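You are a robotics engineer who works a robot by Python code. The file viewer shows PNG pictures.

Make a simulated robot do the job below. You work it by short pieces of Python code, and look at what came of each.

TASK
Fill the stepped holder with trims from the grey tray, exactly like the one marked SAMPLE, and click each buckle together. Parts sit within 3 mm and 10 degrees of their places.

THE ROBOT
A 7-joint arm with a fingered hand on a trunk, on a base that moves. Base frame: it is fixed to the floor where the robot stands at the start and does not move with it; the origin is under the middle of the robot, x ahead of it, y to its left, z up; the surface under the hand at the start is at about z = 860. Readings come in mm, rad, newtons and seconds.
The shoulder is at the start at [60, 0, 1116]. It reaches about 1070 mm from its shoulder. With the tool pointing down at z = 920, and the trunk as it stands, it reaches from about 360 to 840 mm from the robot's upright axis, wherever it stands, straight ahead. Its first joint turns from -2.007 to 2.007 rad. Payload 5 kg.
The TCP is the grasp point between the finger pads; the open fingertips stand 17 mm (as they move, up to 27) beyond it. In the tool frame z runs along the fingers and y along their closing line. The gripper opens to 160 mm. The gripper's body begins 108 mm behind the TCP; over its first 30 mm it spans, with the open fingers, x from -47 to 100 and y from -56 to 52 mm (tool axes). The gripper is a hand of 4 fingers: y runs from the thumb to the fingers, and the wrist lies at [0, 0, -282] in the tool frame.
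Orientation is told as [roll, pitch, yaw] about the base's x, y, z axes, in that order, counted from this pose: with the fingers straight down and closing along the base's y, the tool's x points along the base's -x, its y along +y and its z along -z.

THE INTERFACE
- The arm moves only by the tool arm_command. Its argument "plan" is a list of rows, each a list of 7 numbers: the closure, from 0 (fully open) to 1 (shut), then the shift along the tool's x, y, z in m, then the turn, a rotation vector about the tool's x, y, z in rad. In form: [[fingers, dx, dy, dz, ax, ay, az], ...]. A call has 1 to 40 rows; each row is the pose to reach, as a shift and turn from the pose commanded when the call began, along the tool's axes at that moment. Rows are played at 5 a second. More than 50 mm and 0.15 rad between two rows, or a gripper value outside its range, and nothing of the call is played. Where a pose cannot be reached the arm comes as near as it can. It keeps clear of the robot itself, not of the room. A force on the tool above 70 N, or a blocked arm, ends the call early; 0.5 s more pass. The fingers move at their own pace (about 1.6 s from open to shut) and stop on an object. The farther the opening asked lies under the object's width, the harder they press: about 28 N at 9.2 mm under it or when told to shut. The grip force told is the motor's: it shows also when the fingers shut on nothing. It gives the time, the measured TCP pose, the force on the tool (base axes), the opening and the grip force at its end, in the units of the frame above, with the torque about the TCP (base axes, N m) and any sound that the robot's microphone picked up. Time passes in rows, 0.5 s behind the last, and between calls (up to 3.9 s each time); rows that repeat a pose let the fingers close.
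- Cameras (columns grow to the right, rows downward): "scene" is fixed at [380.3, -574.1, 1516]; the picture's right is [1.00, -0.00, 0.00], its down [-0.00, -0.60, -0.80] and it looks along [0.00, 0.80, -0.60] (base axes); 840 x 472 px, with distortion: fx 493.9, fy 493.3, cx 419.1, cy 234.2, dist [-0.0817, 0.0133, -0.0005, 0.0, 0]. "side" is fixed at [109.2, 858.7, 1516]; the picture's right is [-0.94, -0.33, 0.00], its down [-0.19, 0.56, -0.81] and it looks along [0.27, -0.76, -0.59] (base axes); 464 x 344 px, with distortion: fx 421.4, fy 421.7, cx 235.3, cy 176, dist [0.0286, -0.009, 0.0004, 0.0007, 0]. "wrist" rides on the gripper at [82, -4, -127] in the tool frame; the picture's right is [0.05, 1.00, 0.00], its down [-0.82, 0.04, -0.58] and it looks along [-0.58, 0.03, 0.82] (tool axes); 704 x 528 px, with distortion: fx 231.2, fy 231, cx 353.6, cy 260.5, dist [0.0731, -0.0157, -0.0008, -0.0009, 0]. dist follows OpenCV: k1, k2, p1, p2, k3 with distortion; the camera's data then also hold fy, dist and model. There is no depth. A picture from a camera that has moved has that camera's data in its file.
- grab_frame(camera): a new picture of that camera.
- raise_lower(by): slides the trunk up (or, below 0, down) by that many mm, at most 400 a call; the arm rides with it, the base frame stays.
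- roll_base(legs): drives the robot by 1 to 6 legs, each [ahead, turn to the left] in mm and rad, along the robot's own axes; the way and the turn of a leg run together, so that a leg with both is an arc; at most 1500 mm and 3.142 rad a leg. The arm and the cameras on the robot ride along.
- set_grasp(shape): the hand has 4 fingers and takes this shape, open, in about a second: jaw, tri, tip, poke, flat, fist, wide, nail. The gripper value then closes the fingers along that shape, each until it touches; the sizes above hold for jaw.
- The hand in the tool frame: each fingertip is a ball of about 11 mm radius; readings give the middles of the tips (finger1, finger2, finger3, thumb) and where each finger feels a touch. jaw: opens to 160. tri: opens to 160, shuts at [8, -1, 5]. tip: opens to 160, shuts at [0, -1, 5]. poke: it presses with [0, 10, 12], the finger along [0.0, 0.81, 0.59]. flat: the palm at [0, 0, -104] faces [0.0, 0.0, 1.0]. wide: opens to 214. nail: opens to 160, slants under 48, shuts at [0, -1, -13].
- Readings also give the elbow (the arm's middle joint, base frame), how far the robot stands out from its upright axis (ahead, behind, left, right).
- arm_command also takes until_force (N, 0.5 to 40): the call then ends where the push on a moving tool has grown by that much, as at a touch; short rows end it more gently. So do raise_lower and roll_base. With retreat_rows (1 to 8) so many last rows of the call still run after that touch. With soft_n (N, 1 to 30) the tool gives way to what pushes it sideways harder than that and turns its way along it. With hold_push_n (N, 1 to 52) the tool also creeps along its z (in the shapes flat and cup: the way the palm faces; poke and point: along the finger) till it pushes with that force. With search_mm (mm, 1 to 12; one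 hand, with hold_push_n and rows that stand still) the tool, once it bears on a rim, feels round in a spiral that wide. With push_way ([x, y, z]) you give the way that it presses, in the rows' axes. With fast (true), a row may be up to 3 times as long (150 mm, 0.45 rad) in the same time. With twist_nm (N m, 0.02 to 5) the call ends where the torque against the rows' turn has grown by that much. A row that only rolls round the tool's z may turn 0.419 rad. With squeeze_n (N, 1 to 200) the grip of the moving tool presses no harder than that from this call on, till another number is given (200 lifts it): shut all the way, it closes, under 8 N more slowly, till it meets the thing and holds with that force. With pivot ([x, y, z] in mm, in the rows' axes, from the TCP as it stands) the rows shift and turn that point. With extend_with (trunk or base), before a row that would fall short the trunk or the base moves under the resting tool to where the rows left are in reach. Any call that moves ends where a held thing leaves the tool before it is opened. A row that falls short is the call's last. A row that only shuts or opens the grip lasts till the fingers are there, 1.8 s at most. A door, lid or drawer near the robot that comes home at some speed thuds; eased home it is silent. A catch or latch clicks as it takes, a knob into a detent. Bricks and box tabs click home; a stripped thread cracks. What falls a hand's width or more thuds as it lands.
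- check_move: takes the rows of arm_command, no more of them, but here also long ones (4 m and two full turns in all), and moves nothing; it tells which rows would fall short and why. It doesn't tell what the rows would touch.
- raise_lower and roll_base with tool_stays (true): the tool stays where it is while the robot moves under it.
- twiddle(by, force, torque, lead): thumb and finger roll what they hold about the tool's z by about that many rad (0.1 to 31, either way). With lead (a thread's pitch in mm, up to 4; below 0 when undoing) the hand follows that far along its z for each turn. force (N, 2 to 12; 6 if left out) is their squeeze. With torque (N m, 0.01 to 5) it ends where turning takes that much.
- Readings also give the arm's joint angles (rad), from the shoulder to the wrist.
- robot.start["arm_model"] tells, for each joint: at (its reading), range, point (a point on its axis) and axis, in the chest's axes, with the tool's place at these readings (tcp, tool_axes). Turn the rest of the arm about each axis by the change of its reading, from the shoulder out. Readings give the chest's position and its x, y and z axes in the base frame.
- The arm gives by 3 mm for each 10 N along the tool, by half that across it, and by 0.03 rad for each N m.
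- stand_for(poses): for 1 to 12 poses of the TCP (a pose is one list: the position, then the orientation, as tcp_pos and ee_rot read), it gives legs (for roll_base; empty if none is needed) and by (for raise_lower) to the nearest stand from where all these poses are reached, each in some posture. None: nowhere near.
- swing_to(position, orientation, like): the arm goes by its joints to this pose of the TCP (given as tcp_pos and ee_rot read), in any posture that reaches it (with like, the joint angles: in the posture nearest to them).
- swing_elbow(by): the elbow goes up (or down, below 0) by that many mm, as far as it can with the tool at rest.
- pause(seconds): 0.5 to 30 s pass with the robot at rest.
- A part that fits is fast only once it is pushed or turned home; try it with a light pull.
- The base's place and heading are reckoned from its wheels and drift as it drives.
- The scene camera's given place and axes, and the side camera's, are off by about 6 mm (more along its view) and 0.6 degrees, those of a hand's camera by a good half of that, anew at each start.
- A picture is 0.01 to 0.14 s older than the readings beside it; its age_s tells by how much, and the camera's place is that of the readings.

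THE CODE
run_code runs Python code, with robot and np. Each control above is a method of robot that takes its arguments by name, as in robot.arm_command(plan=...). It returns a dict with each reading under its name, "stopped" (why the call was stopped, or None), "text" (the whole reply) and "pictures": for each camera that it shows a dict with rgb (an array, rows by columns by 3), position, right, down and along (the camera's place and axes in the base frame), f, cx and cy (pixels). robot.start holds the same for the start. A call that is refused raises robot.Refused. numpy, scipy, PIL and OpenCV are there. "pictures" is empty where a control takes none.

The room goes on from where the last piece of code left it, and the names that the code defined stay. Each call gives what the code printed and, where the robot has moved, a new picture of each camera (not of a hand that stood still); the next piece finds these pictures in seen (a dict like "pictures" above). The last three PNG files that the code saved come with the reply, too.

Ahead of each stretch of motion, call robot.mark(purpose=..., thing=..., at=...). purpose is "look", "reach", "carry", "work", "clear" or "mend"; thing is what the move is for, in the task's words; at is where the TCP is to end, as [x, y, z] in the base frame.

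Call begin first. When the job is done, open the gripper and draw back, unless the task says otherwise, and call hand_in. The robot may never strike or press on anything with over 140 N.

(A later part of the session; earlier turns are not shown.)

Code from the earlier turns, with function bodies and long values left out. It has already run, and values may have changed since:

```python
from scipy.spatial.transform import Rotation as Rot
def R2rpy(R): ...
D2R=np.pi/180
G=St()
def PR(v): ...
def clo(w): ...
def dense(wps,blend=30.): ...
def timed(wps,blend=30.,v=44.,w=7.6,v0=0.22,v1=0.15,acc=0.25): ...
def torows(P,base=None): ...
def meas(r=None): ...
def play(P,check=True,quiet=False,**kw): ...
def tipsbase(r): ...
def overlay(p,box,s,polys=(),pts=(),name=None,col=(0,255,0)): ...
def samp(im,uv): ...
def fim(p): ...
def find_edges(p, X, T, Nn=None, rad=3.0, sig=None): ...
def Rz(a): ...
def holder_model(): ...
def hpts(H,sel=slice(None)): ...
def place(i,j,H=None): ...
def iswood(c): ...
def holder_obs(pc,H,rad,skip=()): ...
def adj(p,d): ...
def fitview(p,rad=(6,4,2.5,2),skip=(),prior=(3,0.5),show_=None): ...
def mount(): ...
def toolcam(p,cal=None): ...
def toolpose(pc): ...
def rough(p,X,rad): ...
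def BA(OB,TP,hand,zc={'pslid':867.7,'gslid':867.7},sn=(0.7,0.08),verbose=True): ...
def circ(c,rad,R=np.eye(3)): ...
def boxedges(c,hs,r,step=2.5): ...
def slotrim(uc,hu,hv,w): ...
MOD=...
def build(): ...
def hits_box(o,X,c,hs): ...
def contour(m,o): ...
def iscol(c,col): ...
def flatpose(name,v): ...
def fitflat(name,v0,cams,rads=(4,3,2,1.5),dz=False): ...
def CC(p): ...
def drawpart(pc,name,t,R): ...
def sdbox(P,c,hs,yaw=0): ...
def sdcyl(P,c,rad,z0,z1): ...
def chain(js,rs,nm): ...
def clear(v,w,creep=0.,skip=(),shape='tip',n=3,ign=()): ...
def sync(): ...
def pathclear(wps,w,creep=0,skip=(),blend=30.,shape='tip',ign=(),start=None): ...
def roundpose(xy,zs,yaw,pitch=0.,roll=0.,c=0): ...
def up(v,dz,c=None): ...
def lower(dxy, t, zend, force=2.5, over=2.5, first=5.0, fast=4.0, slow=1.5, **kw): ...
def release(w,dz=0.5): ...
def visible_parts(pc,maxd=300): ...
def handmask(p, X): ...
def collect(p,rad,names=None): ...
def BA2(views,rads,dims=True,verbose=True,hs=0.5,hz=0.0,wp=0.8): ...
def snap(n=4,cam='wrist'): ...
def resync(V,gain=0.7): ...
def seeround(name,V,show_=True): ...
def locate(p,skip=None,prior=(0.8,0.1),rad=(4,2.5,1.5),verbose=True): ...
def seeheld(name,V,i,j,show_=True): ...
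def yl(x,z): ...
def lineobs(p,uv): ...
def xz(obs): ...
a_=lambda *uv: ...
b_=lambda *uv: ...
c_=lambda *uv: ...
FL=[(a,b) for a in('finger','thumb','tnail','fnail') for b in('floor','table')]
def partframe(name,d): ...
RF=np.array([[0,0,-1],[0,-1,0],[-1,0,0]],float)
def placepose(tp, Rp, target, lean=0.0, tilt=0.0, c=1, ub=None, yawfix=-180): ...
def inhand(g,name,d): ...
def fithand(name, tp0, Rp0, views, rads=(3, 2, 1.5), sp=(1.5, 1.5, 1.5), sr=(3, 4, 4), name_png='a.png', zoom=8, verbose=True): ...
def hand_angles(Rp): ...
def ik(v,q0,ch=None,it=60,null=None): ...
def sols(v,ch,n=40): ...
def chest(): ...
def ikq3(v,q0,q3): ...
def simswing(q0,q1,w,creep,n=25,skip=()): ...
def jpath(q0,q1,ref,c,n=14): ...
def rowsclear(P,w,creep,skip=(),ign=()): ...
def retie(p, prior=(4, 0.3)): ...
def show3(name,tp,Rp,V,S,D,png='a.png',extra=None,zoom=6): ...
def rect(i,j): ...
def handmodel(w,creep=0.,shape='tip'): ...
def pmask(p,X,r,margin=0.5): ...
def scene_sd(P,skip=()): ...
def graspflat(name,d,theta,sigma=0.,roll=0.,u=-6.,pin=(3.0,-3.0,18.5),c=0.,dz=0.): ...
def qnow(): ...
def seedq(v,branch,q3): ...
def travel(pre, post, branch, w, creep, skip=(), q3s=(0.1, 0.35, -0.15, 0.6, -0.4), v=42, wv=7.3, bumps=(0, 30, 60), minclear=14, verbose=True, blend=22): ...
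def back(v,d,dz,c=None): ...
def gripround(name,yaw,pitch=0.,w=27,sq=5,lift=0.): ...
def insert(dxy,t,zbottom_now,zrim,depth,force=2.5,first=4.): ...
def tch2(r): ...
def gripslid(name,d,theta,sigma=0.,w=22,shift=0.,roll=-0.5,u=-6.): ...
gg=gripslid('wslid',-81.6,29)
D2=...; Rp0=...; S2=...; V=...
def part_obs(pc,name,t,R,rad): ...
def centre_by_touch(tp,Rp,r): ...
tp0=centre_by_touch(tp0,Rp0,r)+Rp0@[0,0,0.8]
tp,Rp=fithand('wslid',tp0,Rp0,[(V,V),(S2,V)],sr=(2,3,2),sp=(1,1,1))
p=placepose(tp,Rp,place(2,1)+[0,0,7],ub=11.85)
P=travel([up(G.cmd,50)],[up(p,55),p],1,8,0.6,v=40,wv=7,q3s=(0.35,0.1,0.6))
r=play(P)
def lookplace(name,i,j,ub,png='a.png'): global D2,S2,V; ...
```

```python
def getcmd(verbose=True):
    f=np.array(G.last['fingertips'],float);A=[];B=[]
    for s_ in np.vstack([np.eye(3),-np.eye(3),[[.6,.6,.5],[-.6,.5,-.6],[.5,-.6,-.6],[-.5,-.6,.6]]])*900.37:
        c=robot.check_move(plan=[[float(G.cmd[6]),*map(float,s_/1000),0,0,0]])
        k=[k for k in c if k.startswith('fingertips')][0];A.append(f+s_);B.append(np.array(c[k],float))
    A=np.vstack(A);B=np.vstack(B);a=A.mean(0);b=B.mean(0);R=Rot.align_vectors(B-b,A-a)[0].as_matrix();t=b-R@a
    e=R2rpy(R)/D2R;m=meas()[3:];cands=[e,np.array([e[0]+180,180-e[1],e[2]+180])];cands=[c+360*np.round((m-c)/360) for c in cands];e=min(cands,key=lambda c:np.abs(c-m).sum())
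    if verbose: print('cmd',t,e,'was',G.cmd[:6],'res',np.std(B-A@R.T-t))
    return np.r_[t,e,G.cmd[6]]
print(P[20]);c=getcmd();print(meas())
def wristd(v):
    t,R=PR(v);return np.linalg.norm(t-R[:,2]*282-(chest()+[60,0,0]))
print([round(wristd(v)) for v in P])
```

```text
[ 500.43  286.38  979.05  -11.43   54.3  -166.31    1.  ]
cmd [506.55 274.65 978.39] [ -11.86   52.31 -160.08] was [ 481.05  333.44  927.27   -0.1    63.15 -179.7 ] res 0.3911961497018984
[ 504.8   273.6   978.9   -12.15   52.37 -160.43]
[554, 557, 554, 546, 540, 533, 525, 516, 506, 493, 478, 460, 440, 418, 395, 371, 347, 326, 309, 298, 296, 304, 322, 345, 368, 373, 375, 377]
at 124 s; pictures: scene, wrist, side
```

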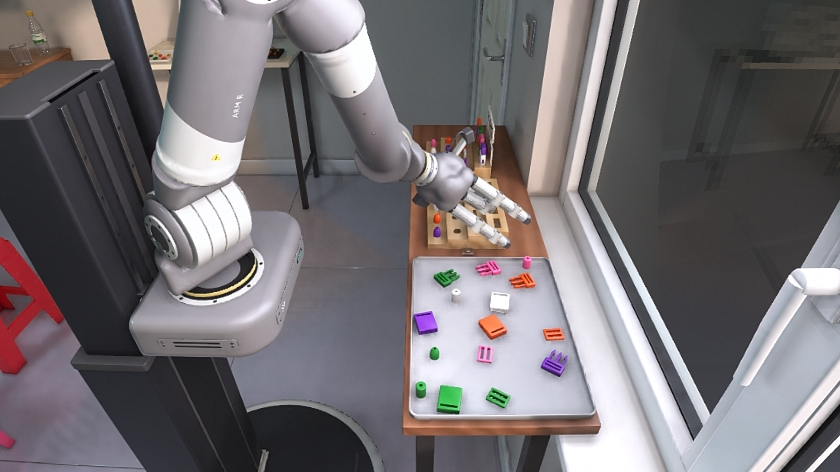

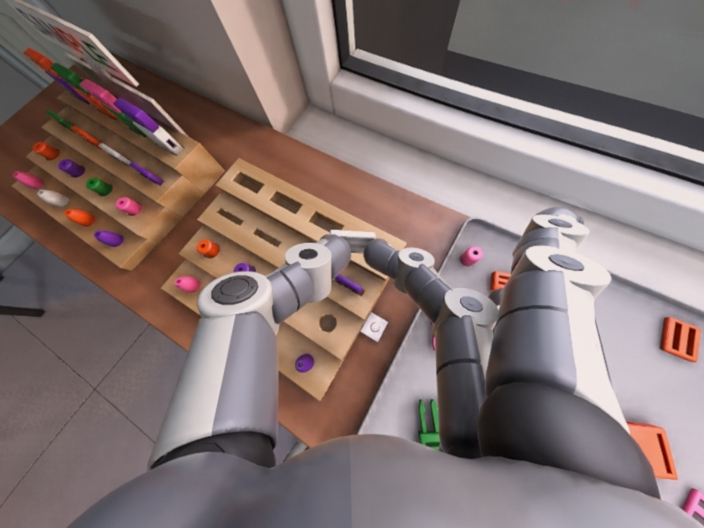

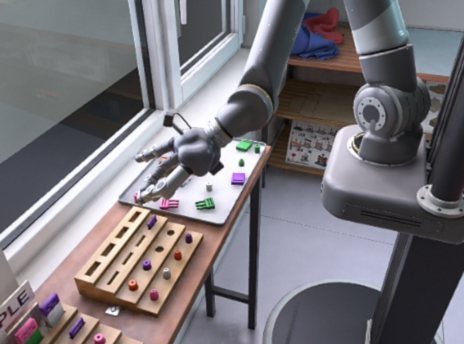

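```python
_play=play
def play(P,check=True,quiet=False,**kw):
    P=np.atleast_2d(np.array(P,float));chunks=[P] if len(P)<=40 else np.array_split(P,int(np.ceil(len(P)/40)))
    for Cn in chunks:
        r=_play(Cn,check,quiet,**kw)
        if any(k.startswith('out of reach') for k in r):
            G.cmd[6]=Cn[-1][6];G.cmd[:6]=meas(r);G.cmd=getcmd();raise RuntimeError('fell short')
        if r['stopped']: break
    return r
def pushout(v,dmin=345):
    v=np.array(v,float)
    for _ in range(6):
        t,R=PR(v);d=t-R[:,2]*282-(chest()+[60,0,0]);n=np.linalg.norm(d)
        if n>=dmin: break
        h=d[:2]/np.linalg.norm(d[:2]);v[:2]+=h*(dmin-n+0.5)
    return v
def travel(pre,post,branch,w,creep,skip=(),q3s=(0.1,0.35,-0.15,0.6,-0.4),v=42,wv=7.3,bumps=(0,30,60),minclear=14,verbose=True,blend=22):
    qa=qnow()
    for x in dense([G.cmd]+pre)[::25].tolist()+[pre[-1]]: qa,e,_=ik(x,qa,chest())
    cands=[];dmin=min(350,wristd(post[0])-3)
    for q3 in q3s:
        qb=seedq(post[0],branch,q3)
        if qb is None: continue
        W=np.array(jpath(qa,qb,pre[-1],pre[-1][6]));s_=np.linspace(0,1,len(W)+1)[1:];W[:,6]=pre[-1][6]+(post[0][6]-pre[-1][6])*s_
        dy=360*np.round((W[-1,5]-post[0][5])/360);po=[np.array(x)+[0,0,0,0,0,dy,0] for x in post]
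        if np.abs(W[-1,3:6]-po[0][3:6]).max()>3: continue
        lin=np.array(pre[-1][:3])[None]*(1-s_[:,None])+np.array(post[0][:3])[None]*s_[:,None]
        for straight in(1,0.7,0.4,0):
          for bump in bumps:
            W2=W.copy();W2[:,:3]=W[:,:3]*(1-straight)+lin*straight;W2[:,2]+=bump*np.sin(np.pi*s_)
            if min(wristd(x) for x in W2)<min(dmin,wristd(pre[-1]))-18: continue
            cl=min(clear(x,w,creep,skip,n=1)[0] for x in W2[:-1])
            if cl[0]>=minclear:
                cands.append((-straight+bump/100+abs(q3-0.15)*0.6,q3,straight,bump,cl,list(W2[:-1]),po));break
    for sc,q3,st,bump,cl,W2,po in sorted(cands,key=lambda c:c[0]):
        P=timed([G.cmd]+pre+W2+po,blend,v=v,w=wv)
        rows=torows(P[np.unique(np.linspace(0,len(P)-1,min(40,len(P))).round().astype(int))])
        if 'every row is in reach' in robot.check_move(plan=rows)['text']:
            if verbose: print('travel q3',q3,'straight',st,'bump',bump,cl,'rows',len(P),'wrist min',round(min(wristd(x) for x in P)))
            return P
    raise RuntimeError('no path %d'%len(cands))
G.cmd=c.copy();G.cmd[:3]=0.5*(c[:3]+meas()[:3])
wps=[[495,325,972,-6,57,-169,1],up(p,32),p];P=timed([G.cmd]+wps,25,v=34,w=6);print([round(wristd(v)) for v in P],rowsclear(P,8,0.6))
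robot.mark(purpose='carry',thing='white slider',at=up(p,-14)[:3].tolist())
r=play(P);bt,t=lookplace('wslid',2,1,11.85)
```

```text
[299, 301, 309, 323, 336, 349, 362, 372, 376, 377] ((16.2, 'finger', 'Hvslid'), [481.0, 333.0, 927.0])
t 126.5 stop: None | meas [ 481.2   334.8   927.4     0.34   63.03 -179.34] err [ 0.15  1.36  0.13  0.44 -0.12  0.36] 
  F [-0.8, 0.4, -0.2] T [0.0, -0.03, -0.02] w 9.9 gf 3.0 tips [[30.5, 110.8, -3.6], [-0.3, 17.1, 6.5], [-30.1, 110.1, -3.9], [-0.5, -14.0, 3.6]] 
  q [-0.398, 0.728, 0.759, 2.335, 1.609, -1.684, 1.625] chest 1115.0 {'touch': [None, [3.8, 14.5, 18.2], None, [4.0, -17.4, 18.5]], "joints allow a turn about the tool's z of": [1.222, -4.538]}
view fit [ 1.01 -0.85 -0.77 -0.09 -0.19 -0.13] n 266 med 0.16 tool [482.24 334.02 926.6 ] [   0.53   63.27 -179.29] minus cmd [ 1.19  0.58 -0.67]
foot [500.33 334.38 903.1 ] target [499.09 333.96 896.73] diff [-1.25 -0.42 -6.37] rot [-0.28 -0.13 -0.16]
touch in part [-6.85 14.9  -0.05] [ -6.91 -17.    -0.12]
at 126 s; pictures: scene, wrist, side, a.png
```

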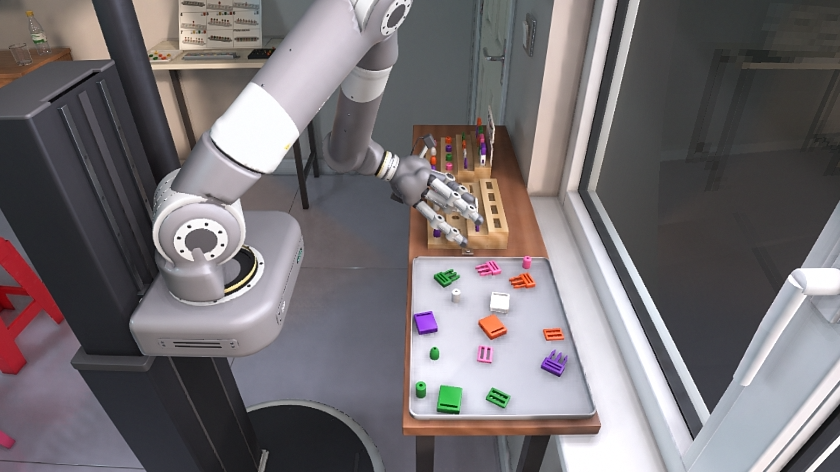

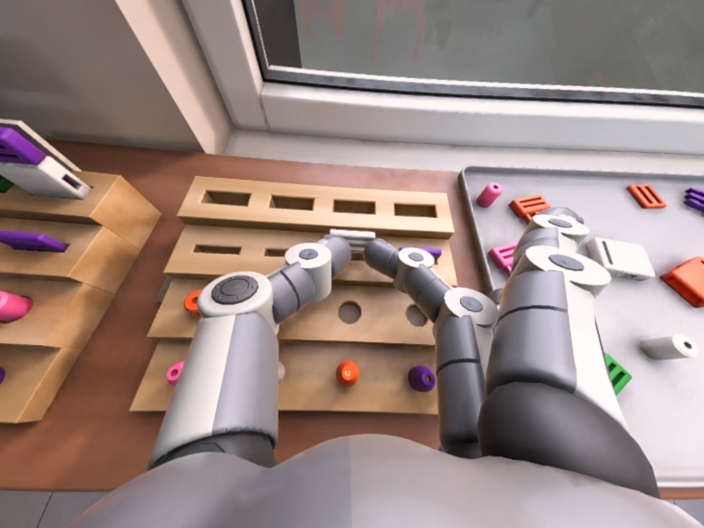

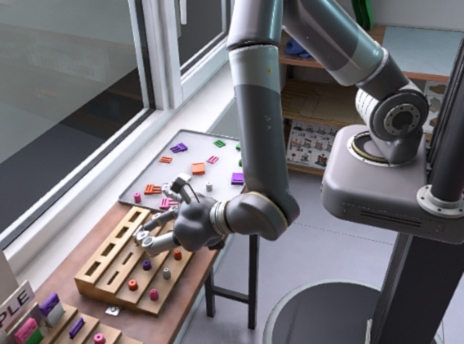

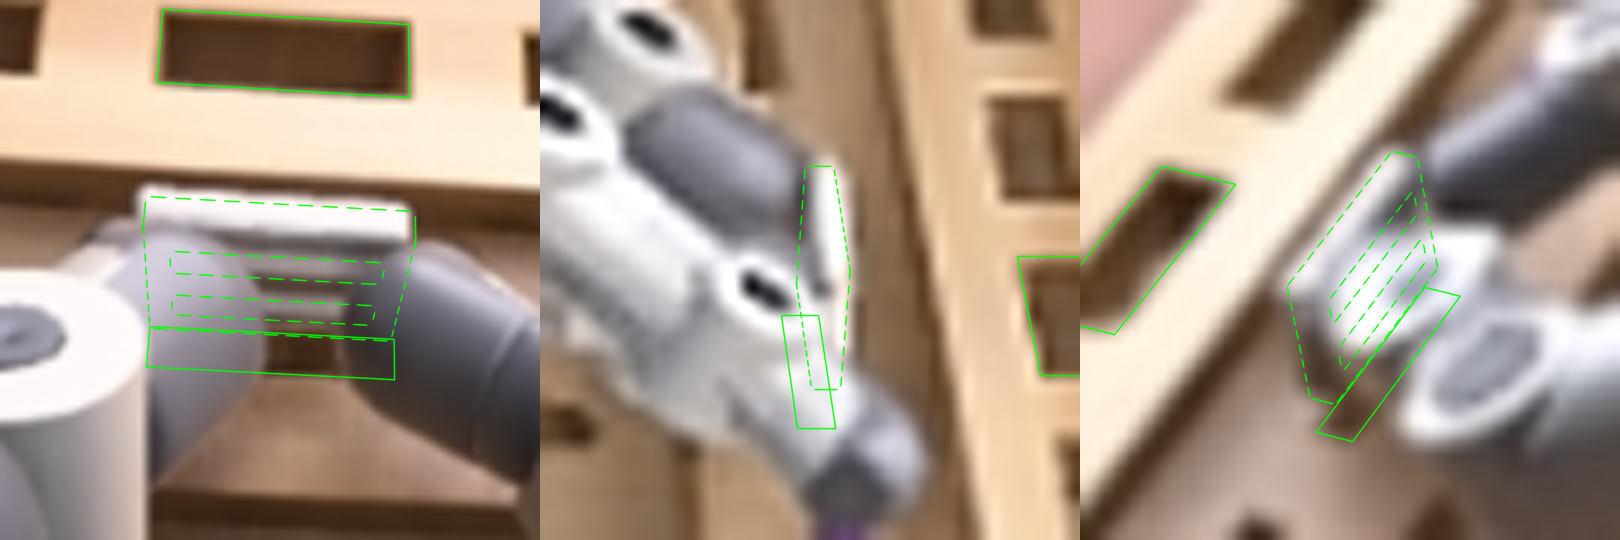

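```python
def refit(name,i,j,ub,views=None,sr=(1.5,1.5,1.2),sp=(0.7,1,1)):
    _,tp,Rp=G.held;tp=centre_by_touch(tp,Rp,V['r'])
    tp,Rp=fithand(name,tp,Rp,views or [(V,V)],sr=sr,sp=sp,rads=(2.5,1.5,1.5),name_png='b.png');G.held=(name,tp,Rp)
    t,R=toolpose(CC(V));bt=t+R@(tp+Rp@[ub,0,0]);print('foot',bt,'diff',place(i,j)-bt,'rot',Rot.from_matrix(R@Rp@(Rz(G.H[3])@RF).T).as_rotvec()/D2R);return bt,t
bt,t=refit('wslid',2,1,11.85)
d=place(2,1)-bt
if np.abs(d[:2]).max()<3.2:
    r,ins=insert(0.85*d[:2],t,bt[2],place(2,1)[2],7.0,force=2.0)
    bt,t=lookplace('wslid',2,1,11.85)
```

```text
in-hand change [-0.12  0.2  -1.13  0.21 -0.13 -0.4 ] sd [0.65 0.26 0.55 1.04 1.52 1.22] n [19] cam off []
foot [501.44 335.31 903.22] diff [-2.35 -1.35 -6.49] rot [ 0.12 -0.   -0.37]
t 128.4 stop: None | meas [ 479.7   332.2   913.4     0.34   63.03 -179.34] err [ 0.65 -0.09 -0.38  0.44 -0.12  0.36] 
  F [0.1, 0.4, -0.5] T [0.01, 0.03, 0.0] w 9.9 gf 2.9 tips [[30.5, 110.8, -3.6], [-0.3, 17.1, 6.5], [-30.1, 110.1, -3.9], [-0.5, -14.0, 3.6]] 
  q [-0.417, 0.757, 0.731, 2.334, 1.595, -1.702, 1.66] chest 1115.0 {'touch': [None, [3.0, 15.5, 18.8], None, [2.9, -16.8, 18.7]], "joints allow a turn about the tool's z of": [1.222, -4.538]}
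inserted 7.0
view fit [ 0.52 -0.33  0.31 -0.05 -0.16 -0.05] n 266 med 0.19 tool [480.58 332.4  914.01] [   0.38   63.24 -179.35] minus cmd [1.53 0.1  0.23]
foot [499.76 333.74 890.61] target [499.09 333.96 896.73] diff [-0.67  0.22  6.11] rot [ 0.19  0.03 -0.3 ]
touch in part [-5.86 16.71  0.84] [ -5.61 -15.58   1.39]
at 128 s; pictures: scene, wrist, side, b.png, a.png
```

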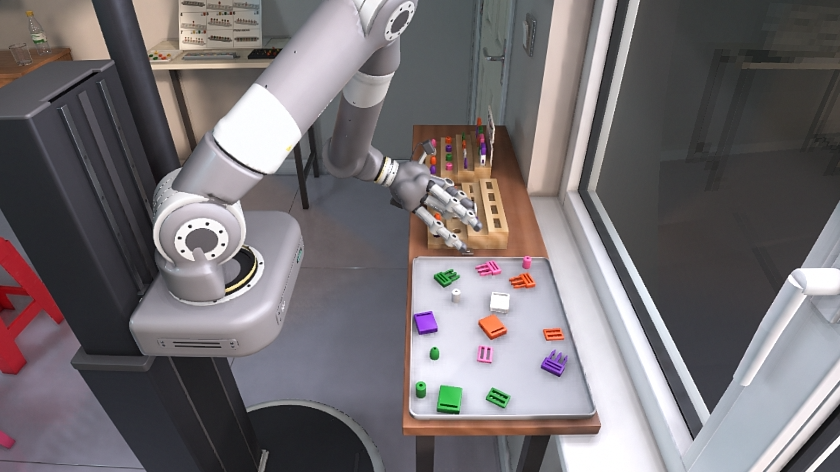

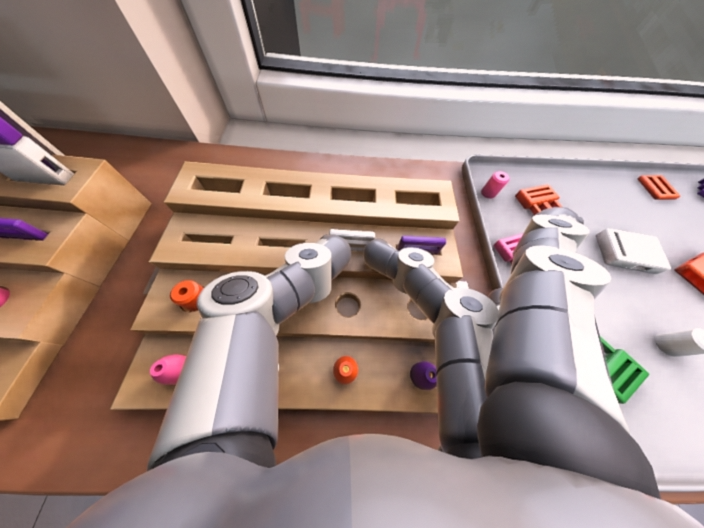

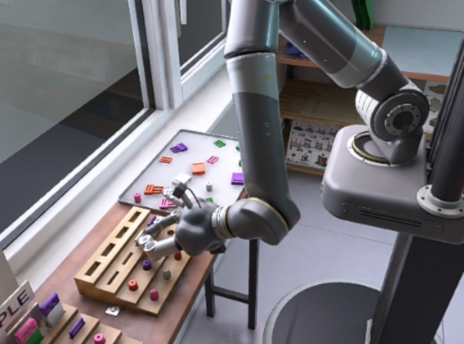

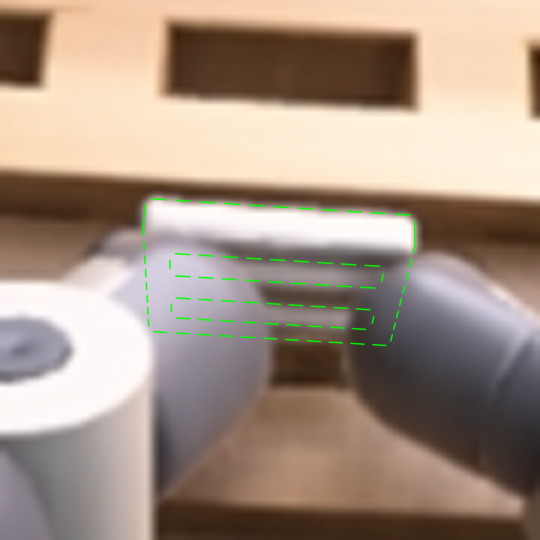

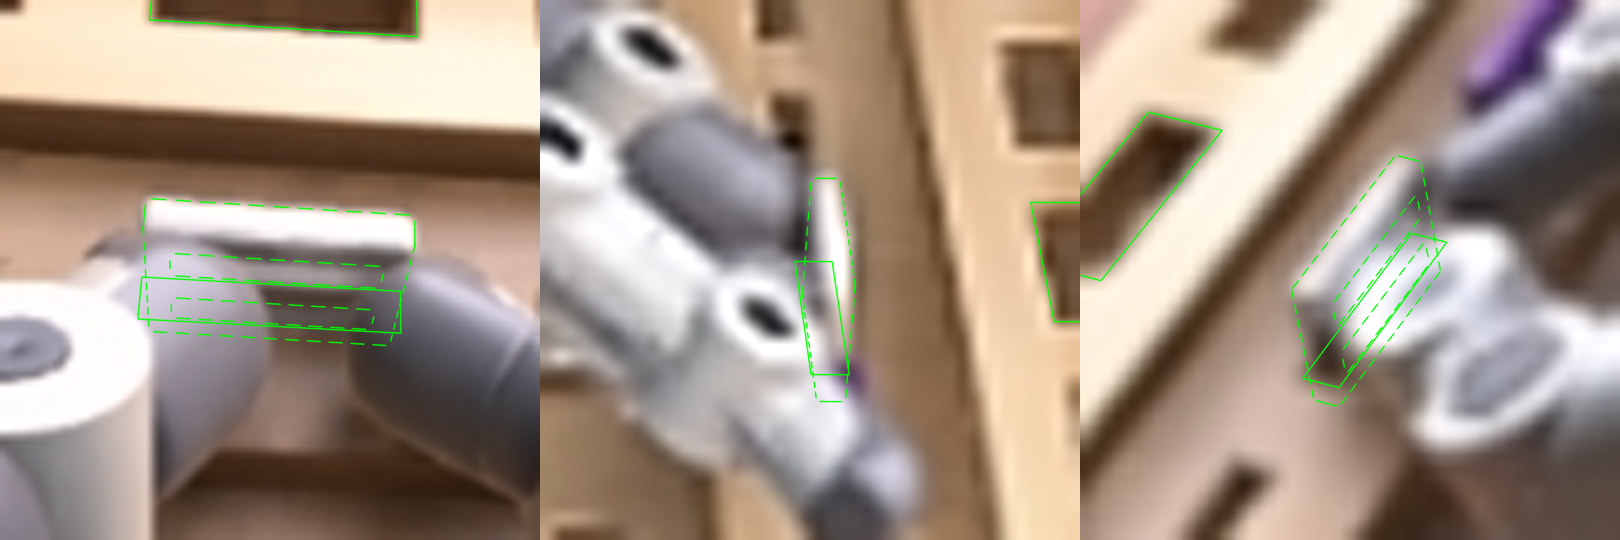

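```python
G.placed['wslid']=(2,1)
robot.mark(purpose='clear',thing='white slider',at=back(G.cmd,15,50)[:3].tolist())
r=play([up(G.cmd,0,clo(19))]*2+[back(G.cmd,2,0.5,clo(19))],quiet=True)
g=graspflat('oslid',94.5,28,0,-0.5,pin=(3,-4,18.5),c=clo(18),dz=0.5);print(clear(g,18,0,['oslid'],ign=FL),clear(g,8,0.15,['oslid'],ign=FL))
g[5]-=360
P=travel([back(G.cmd,8,15),back(G.cmd,10,60,clo(19))],[up(g,75),up(g,14)],2,20,0.2);print(P[-1])
robot.mark(purpose='reach',thing='orange slider',at=g[:3].tolist())
r=play(P);V=snap();print(resync(V));pc=CC(V)
v,ob,e=fitflat('oslid',G.P['oslid'],[pc]);print(v,G.P['oslid'],e,len(ob[0][1]))
overlay(V,(290,190,420,290),8,drawpart(pc,'oslid',*flatpose('oslid',v)),name='a.png');
```

```text
[(0.2, 'thumb', 'rim'), (2.4, 'idle+', 'pslid'), (7.4, 'idle+', 'floor')] [(0.2, 'idle+', 'pslid'), (4.2, 'thumb', 'rim'), (5.1, 'idle+', 'floor')]
travel q3 0.1 straight 0.7 bump 30 (27.6, 'idle-', 'pplug') rows 24 wrist min 350
[ 607.36   -6.65  898.41   -0.5   -28.   -265.5     0.89]
t 135.6 stop: None | meas [ 608.4    -7.2   896.7    -0.4   -27.9  -265.35] err [ 1.04 -0.55 -1.71  0.1   0.1   0.15] 
  F [-0.5, -0.1, -0.1] T [0.0, 0.01, -0.01] w 17.3 gf 0.1 tips [[29.8, 122.6, -14.0], [0.4, 18.6, 6.6], [-29.9, 122.9, -12.9], [-0.1, -21.8, 4.4]] 
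  q [0.297, 0.66, 0.068, 1.7, 0.187, 1.175, 2.175] chest 1114.7 {"joints allow a turn about the tool's z of": [2.269, -6.109]}
[ 0.65 -0.14 -0.93]
[611.1    7.33  94.6    0.  ] [610.57   5.66  94.48] 0.1689685425107856 80
at 136 s; pictures: scene, wrist, side, a.png
```

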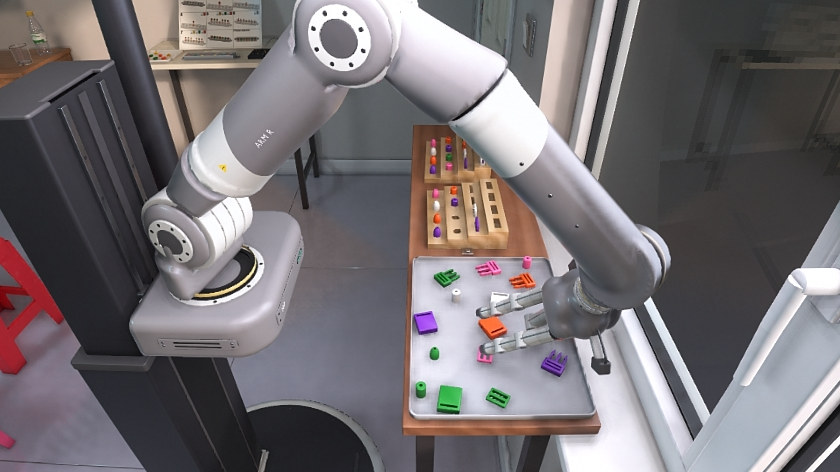

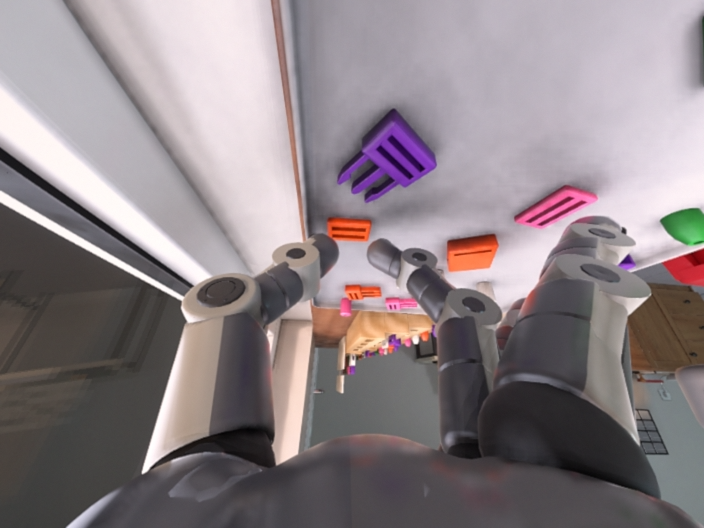

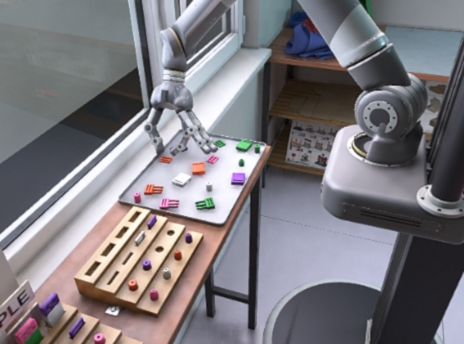

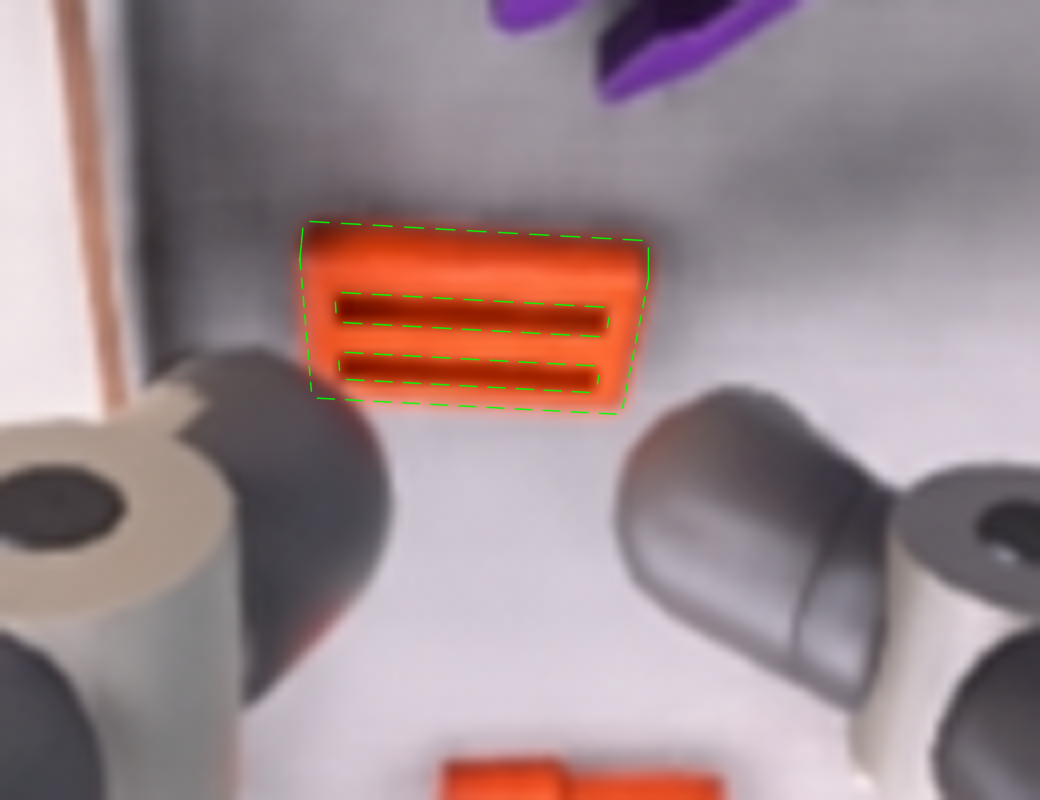

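```python
G.P['oslid']=np.array([610.9,6.4,94.6])
robot.mark(purpose='reach',thing='orange slider',at=[607,-6,884])
gg=gripslid('oslid',94.6-360,26.5,w=18,shift=-1.0,roll=0.)
def liftfit(name,gg,d,thing,at):
    global V,S2,D2,r
    robot.mark(purpose='carry',thing=thing,at=at)
    b=G.cmd.copy();r=play([up(b,z) for z in(1.5,4,9,16,24,30)])
    V=snap();S2=snap(4,'scene');D2=snap(4,'side')
    tp0,Rp0=inhand(gg,name,d)
    if not tch2(r): print('NOT HELD');return False
    tp0=centre_by_touch(tp0,Rp0,r)+Rp0@[0,0,0.6];print(tp0,hand_angles(Rp0))
    tp,Rp=fithand(name,tp0,Rp0,[(V,V),(S2,V),(D2,V)],sr=(2,3,2),sp=(1,1,1));print(tp,hand_angles(Rp))
    for q in tch2(r): print('touch in part',Rp.T@(q-tp))
    G.held=(name,tp,Rp);G.gone=getattr(G,'gone',{});G.gone[name]=G.P.pop(name);return True
if gg is not None: liftfit('oslid',gg,94.6,'orange slider',[482,386,914])
```

```text
t 137.7 stop: stopped in row 8: the force on the tool changed by as much as was asked; the commanded pose now lies on the row's line, as far along as the tool got | meas [ 607.3    -4.8   885.7     0.11  -26.64 -265.69] err [ 0.    0.    0.    0.11 -0.14 -0.29] 
  F [-0.4, 0.7, 0.0] T [0.0, -0.02, 0.0] w 17.2 gf 0.0 tips [[29.8, 122.6, -14.0], [0.4, 18.6, 6.6], [-29.9, 121.8, -13.3], [-0.1, -21.8, 4.4]] 
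  q [0.274, 0.675, 0.056, 1.702, 0.185, 1.145, 2.199] chest 1114.7 {'touch': [None, None, None, [4.9, -20.9, 14.2]], "joints allow a turn about the tool's z of": [2.094, -6.109], 'stopped in row 8': "the force on the tool changed by as much as was asked; the commanded pose now lies on the row's line, as far along as the tool got"}
planned z 884.1828408315043
t 138.8 stop: None | meas [ 607.     -4.7   886.8     0.11  -26.64 -265.69] err [-0.84  0.75  1.36  0.11 -0.14 -0.29] 
  F [-0.6, -0.7, 2.6] T [0.02, 0.01, 0.02] w 4.4 gf 3.1 tips [[30.1, 121.0, -12.2], [-0.3, 16.3, 6.8], [-30.1, 120.1, -10.3], [0.1, -15.5, 4.8]] 
  q [0.272, 0.674, 0.056, 1.7, 0.183, 1.148, 2.199] chest 1114.7 {'touch': [None, [2.0, 14.9, 19.1], None, [2.8, -17.4, 18.3]], "joints allow a turn about the tool's z of": [2.094, -6.109]}
t 140.3 stop: None | meas [ 607.1    -5.3   916.      0.23  -26.53 -265.69] err [-0.74  0.15  0.56  0.23 -0.03 -0.29] 
  F [-0.4, 0.4, 0.7] T [0.0, 0.0, 0.0] w 6.6 gf 3.4 tips [[30.3, 110.8, -4.3], [0.7, 14.8, 6.6], [-30.1, 116.2, -6.9], [-0.1, -17.1, 4.0]] 
  q [0.265, 0.625, 0.047, 1.695, 0.155, 1.21, 2.206] chest 1114.7 {'touch': [None, [3.2, 13.0, 19.4], None, [2.2, -19.5, 18.3]], "joints allow a turn about the tool's z of": [2.094, -6.109]}
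[-2.09 -3.25 21.74] [  0.  -26.5   0. ]
in-hand change [-0.2   0.35 -0.33 -0.61 -0.27 -0.25] sd [0.73 0.29 0.47 1.11 0.87 1.45] n [40, 0, 43] cam off [-0.   -0.    0.   -0.41  0.13 -0.74]
[-1.76 -2.9  21.94] [  0.68 -26.23  -0.05]
touch in part [-5.64 15.87  0.26]
touch in part [ -5.09 -16.64   1.34]
at 140 s; pictures: scene, wrist, side, a.png
```

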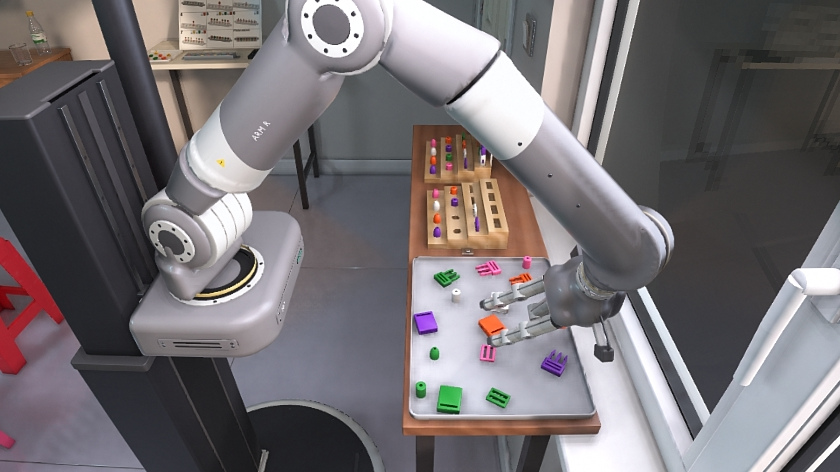

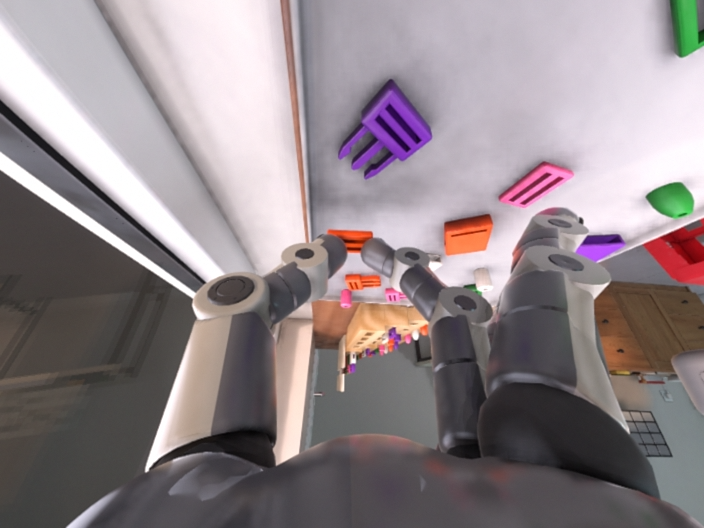

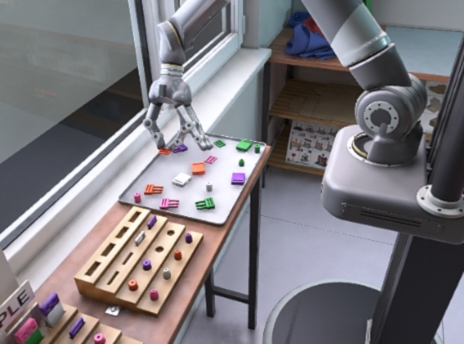

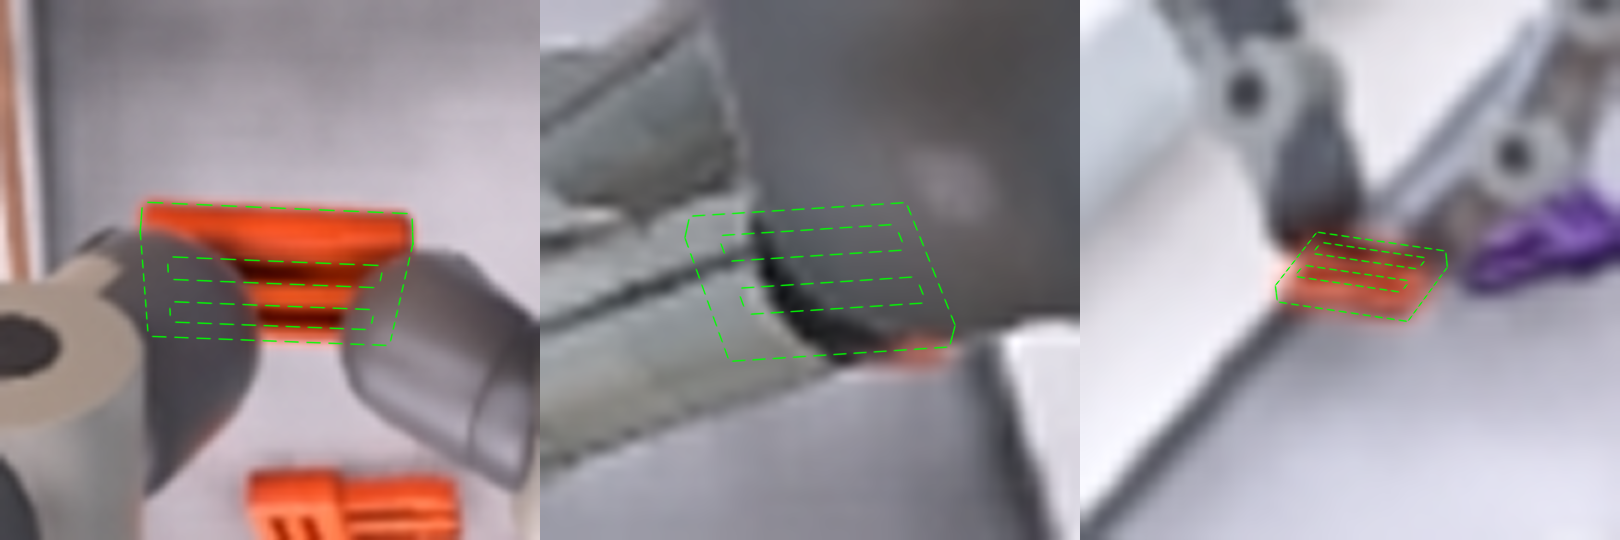

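```python
v,ob,e=fitflat('pslid',G.P['pslid']+[3,0,0],[CC(V),CC(D2)]);print('pink slider',v,G.P['pslid']);G.P['pslid']=v[:3]
_,tp,Rp=G.held;tp=tp+Rp@[0,0,-0.7];G.held=('oslid',tp,Rp)
p=placepose(tp,Rp,place(2,2)+[0,-0.2,8],tilt=-5.5,ub=11.85);print(p,clear(up(p,-13),8,0.62,n=4),clear(up(p,-13),18,0.3,n=3))
P=travel([up(G.cmd,50)],[up(p,55),p],1,8,0.6,v=40,wv=7)
r=play(P);bt,t=lookplace('oslid',2,2,11.85);bt,t=refit('oslid',2,2,11.85)
```

```text
pink slider [489.06 -33.49 -11.43   0.01] [487.24 -37.96 -11.19]
[ 479.58  385.3   928.02   12.86   63.25 -169.22    1.  ] [(2.4, 'tnail', 'step2'), (4.7, 'idle-', 'step1'), (12.3, 'idle-', 'Hvbell'), (13.0, 'finger', 'Hwslid')] [(1.9, 'tnail', 'step2'), (7.9, 'idle-', 'step1'), (9.3, 'finger', 'Hwslid')]
travel q3 0.1 straight 1 bump 0 (18.0, 'idle-', 'wcyl') rows 25 wrist min 337
t 146.4 stop: None | meas [ 480.3   387.8   928.5    13.06   63.48 -168.97] err [0.72 2.5  0.48 0.2  0.24 0.26] 
  F [0.1, -0.8, 0.1] T [0.0, 0.03, -0.03] w 6.3 gf 3.4 tips [[30.3, 110.8, -4.3], [0.0, 14.3, 6.7], [-30.0, 115.9, -7.5], [-0.3, -16.3, 3.6]] 
  q [-0.585, 0.771, 0.674, 2.149, 1.759, -1.707, 1.484] chest 1115.2 {'touch': [None, [3.7, 12.3, 19.1], None, [2.6, -19.7, 19.7]], "joints allow a turn about the tool's z of": [1.571, -4.538]}
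view fit [ 0.77 -1.42 -0.15  0.06 -0.11 -0.06] n 212 med 0.16 tool [481.09 386.58 928.16] [  13.02   63.56 -169.12] minus cmd [1.51 1.28 0.15]
foot [500.85 386.94 904.99] target [499.21 385.87 896.73] diff [-1.65 -1.07 -8.26] rot [-5.51 -0.31 -0.04]
touch in part [-6.22 15.17  1.  ] [ -4.83 -16.82   0.6 ]
in-hand change [-0.05  0.   -1.51  1.99 -4.31 -0.47] sd [0.7  1.   0.5  2.   1.33 1.51] n [20] cam off []
foot [501.48 387.88 904.98] diff [-2.27 -2.01 -8.25] rot [-5.01  3.9  -2.24]
at 146 s; pictures: scene, wrist, side, a.png, b.png
```

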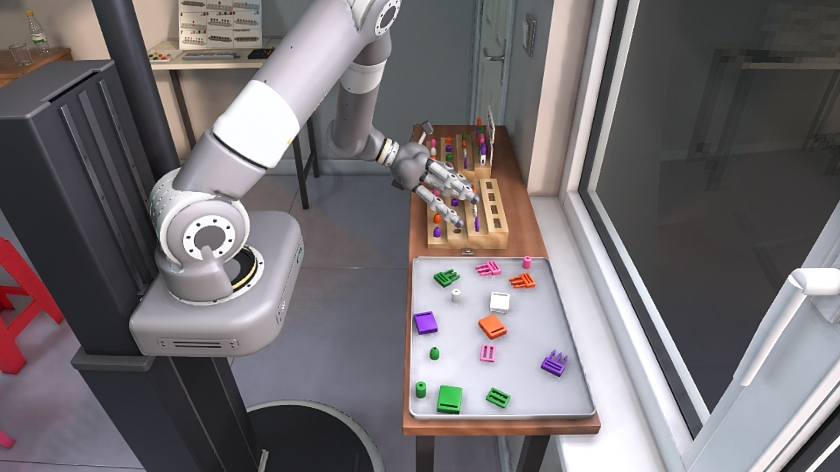

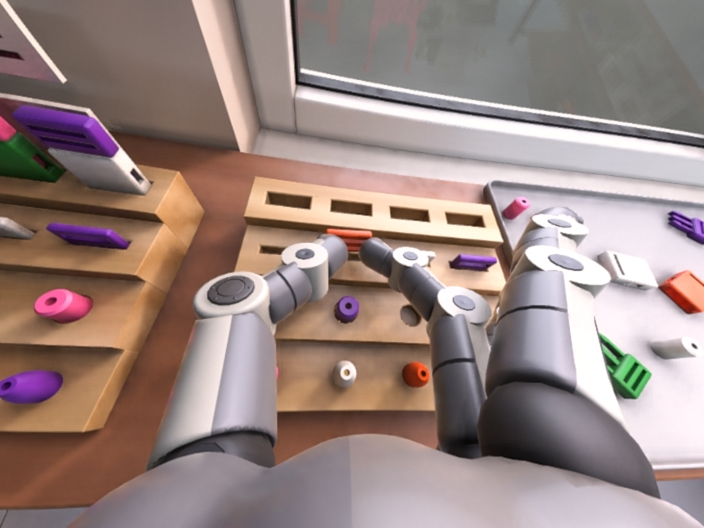

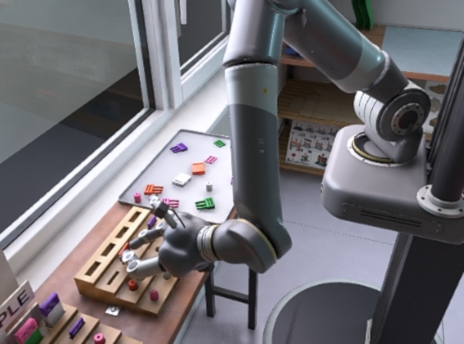

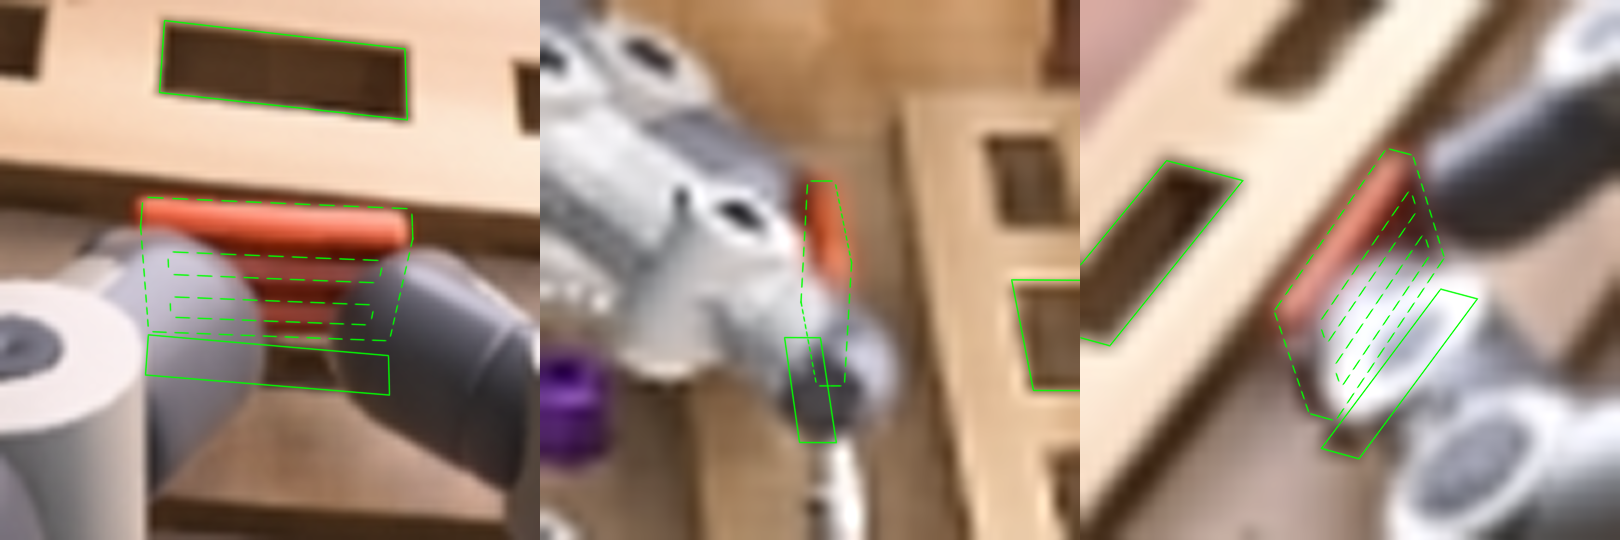

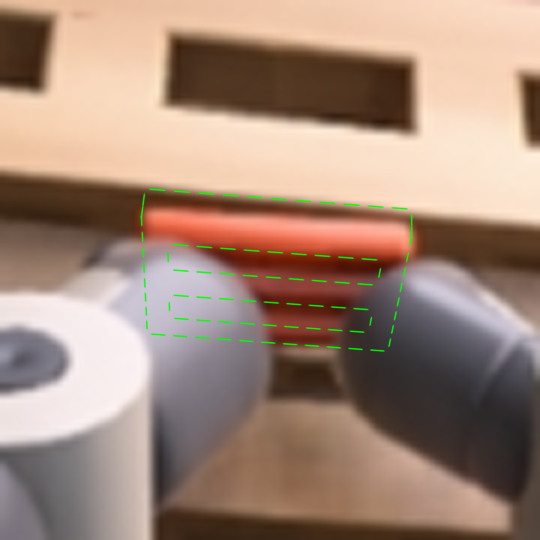

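```python
G.held=('oslid',tp+Rp@[0,-0.75,0],Rp)
r,ins=insert(np.array([-1.45,-1.7]),t,904.99,place(2,2)[2],5.3,force=2.0)
bt,t=lookplace('oslid',2,2,11.85)
```

```text
t 148.3 stop: stopped in row 7: the force on the tool changed by as much as was asked; the commanded pose now lies on the row's line, as far along as the tool got | meas [ 476.4   385.1   917.4    13.06   63.43 -169.02] err [0.   0.   0.   0.2  0.18 0.2 ] 
  F [-0.9, 0.5, 0.2] T [0.0, -0.01, 0.02] w 6.5 gf 3.2 tips [[30.3, 110.8, -4.3], [0.0, 14.3, 6.7], [-30.0, 115.9, -7.5], [-0.5, -17.5, 4.1]] 
  q [-0.599, 0.792, 0.656, 2.152, 1.751, -1.712, 1.511] chest 1115.1 {'touch': [None, [2.8, 11.5, 19.0], None, [6.4, -20.1, 19.6]], "joints allow a turn about the tool's z of": [1.396, -4.538], 'stopped in row 7': "the force on the tool changed by as much as was asked; the commanded pose now lies on the row's line, as far along as the tool got"}
inserted 3.1
view fit [ 1.66 -1.13 -0.71  0.01 -0.09 -0.03] n 221 med 0.19 tool [478.77 384.24 916.93] [  13.     63.48 -169.14] minus cmd [0.65 0.64 0.31]
foot [498.5  385.34 893.65] target [499.21 385.87 896.73] diff [0.71 0.53 3.08] rot [-5.52 -0.22 -0.05]
touch in part [-5.46 15.12  1.47] [ -8.28 -16.47  -0.99]
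at 148 s; pictures: scene, wrist, side, a.png
```

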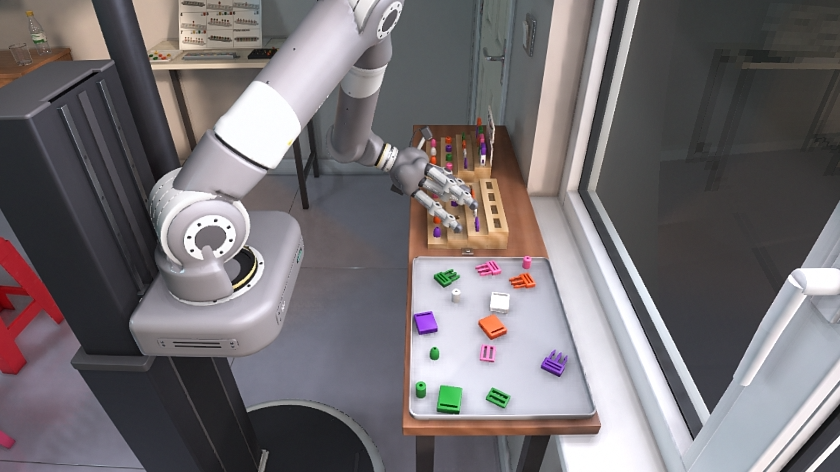

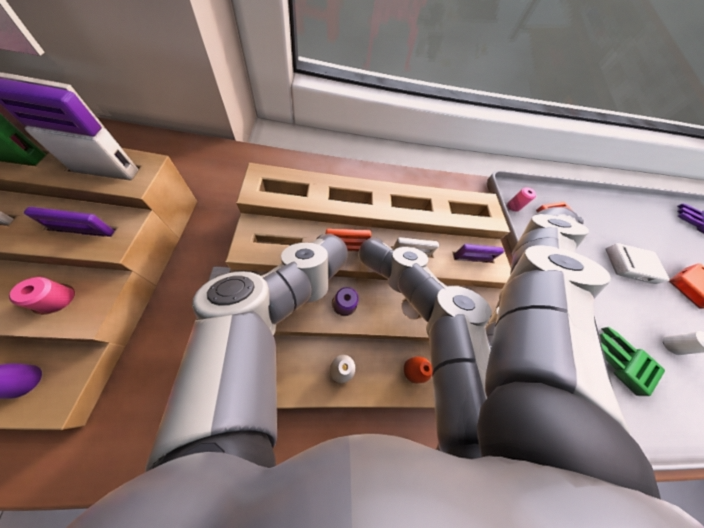

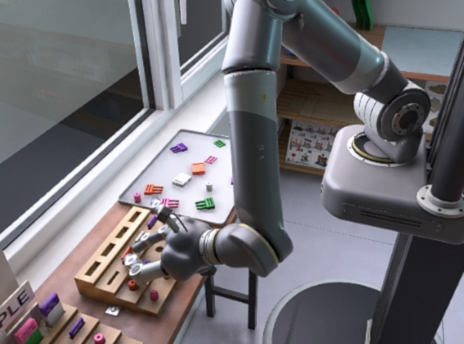

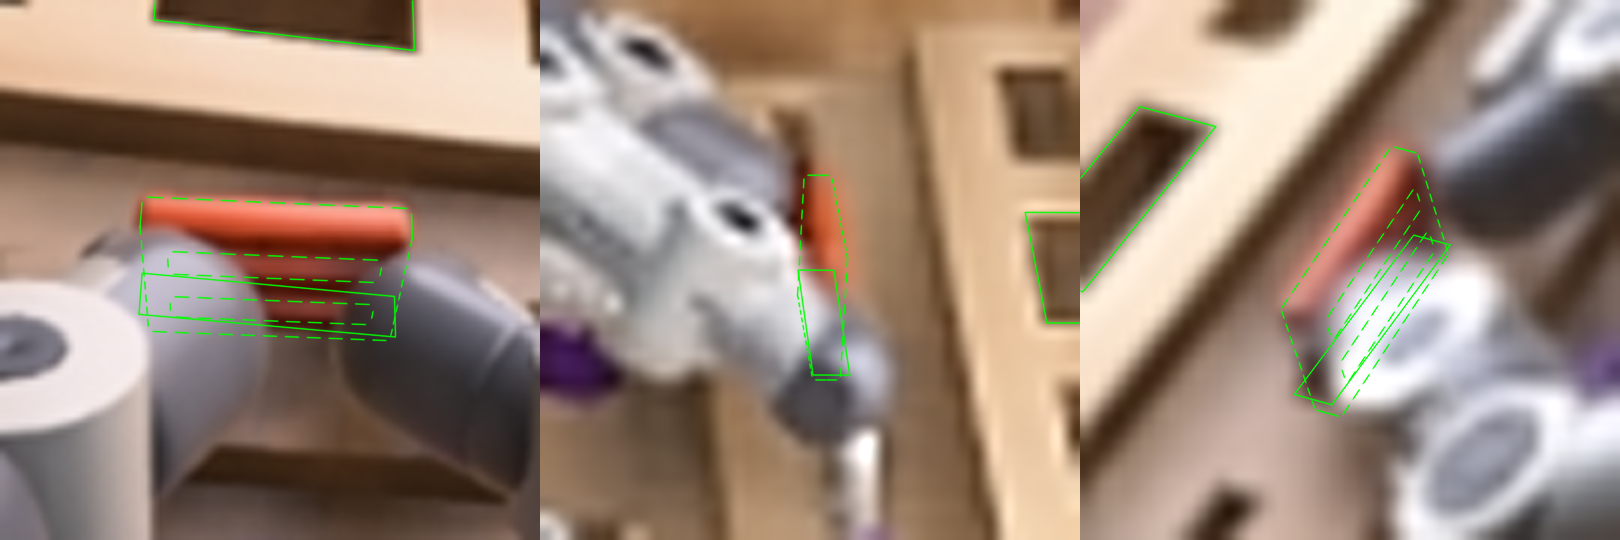

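```python
b=G.cmd.copy();b[:2]+=[0.4,0.9]
r=play([up(b,0.2),up(b,-1),up(b,-2),up(b,-3)],until_force=2.0)
bt,t=lookplace('oslid',2,2,11.85)
```

```text
t 149.5 stop: None | meas [ 479.6   385.7   914.     13.06   63.43 -169.14] err [1.07 1.2  0.38 0.2  0.18 0.09] 
  F [0.1, -0.6, 0.6] T [-0.01, -0.01, -0.02] w 6.4 gf 3.3 tips [[30.3, 110.8, -4.3], [0.0, 14.3, 6.7], [-30.0, 115.9, -7.5], [-0.5, -17.5, 4.1]] 
  q [-0.602, 0.798, 0.651, 2.149, 1.745, -1.712, 1.515] chest 1115.1 {'touch': [None, [2.9, 11.8, 19.2], None, [1.8, -20.1, 19.1]], "joints allow a turn about the tool's z of": [1.396, -4.538]}
view fit [-0.04 -1.07  0.78  0.02 -0.05 -0.01] n 215 med 0.17 tool [479.38 384.68 914.7 ] [  13.01   63.47 -169.14] minus cmd [0.86 0.18 1.08]
foot [499.11 385.77 891.42] target [499.21 385.87 896.73] diff [0.1  0.1  5.31] rot [-5.52 -0.22 -0.06]
touch in part [-5.46 15.42  1.25] [ -4.38 -16.48   1.49]
at 150 s; pictures: scene, wrist, side, a.png
```

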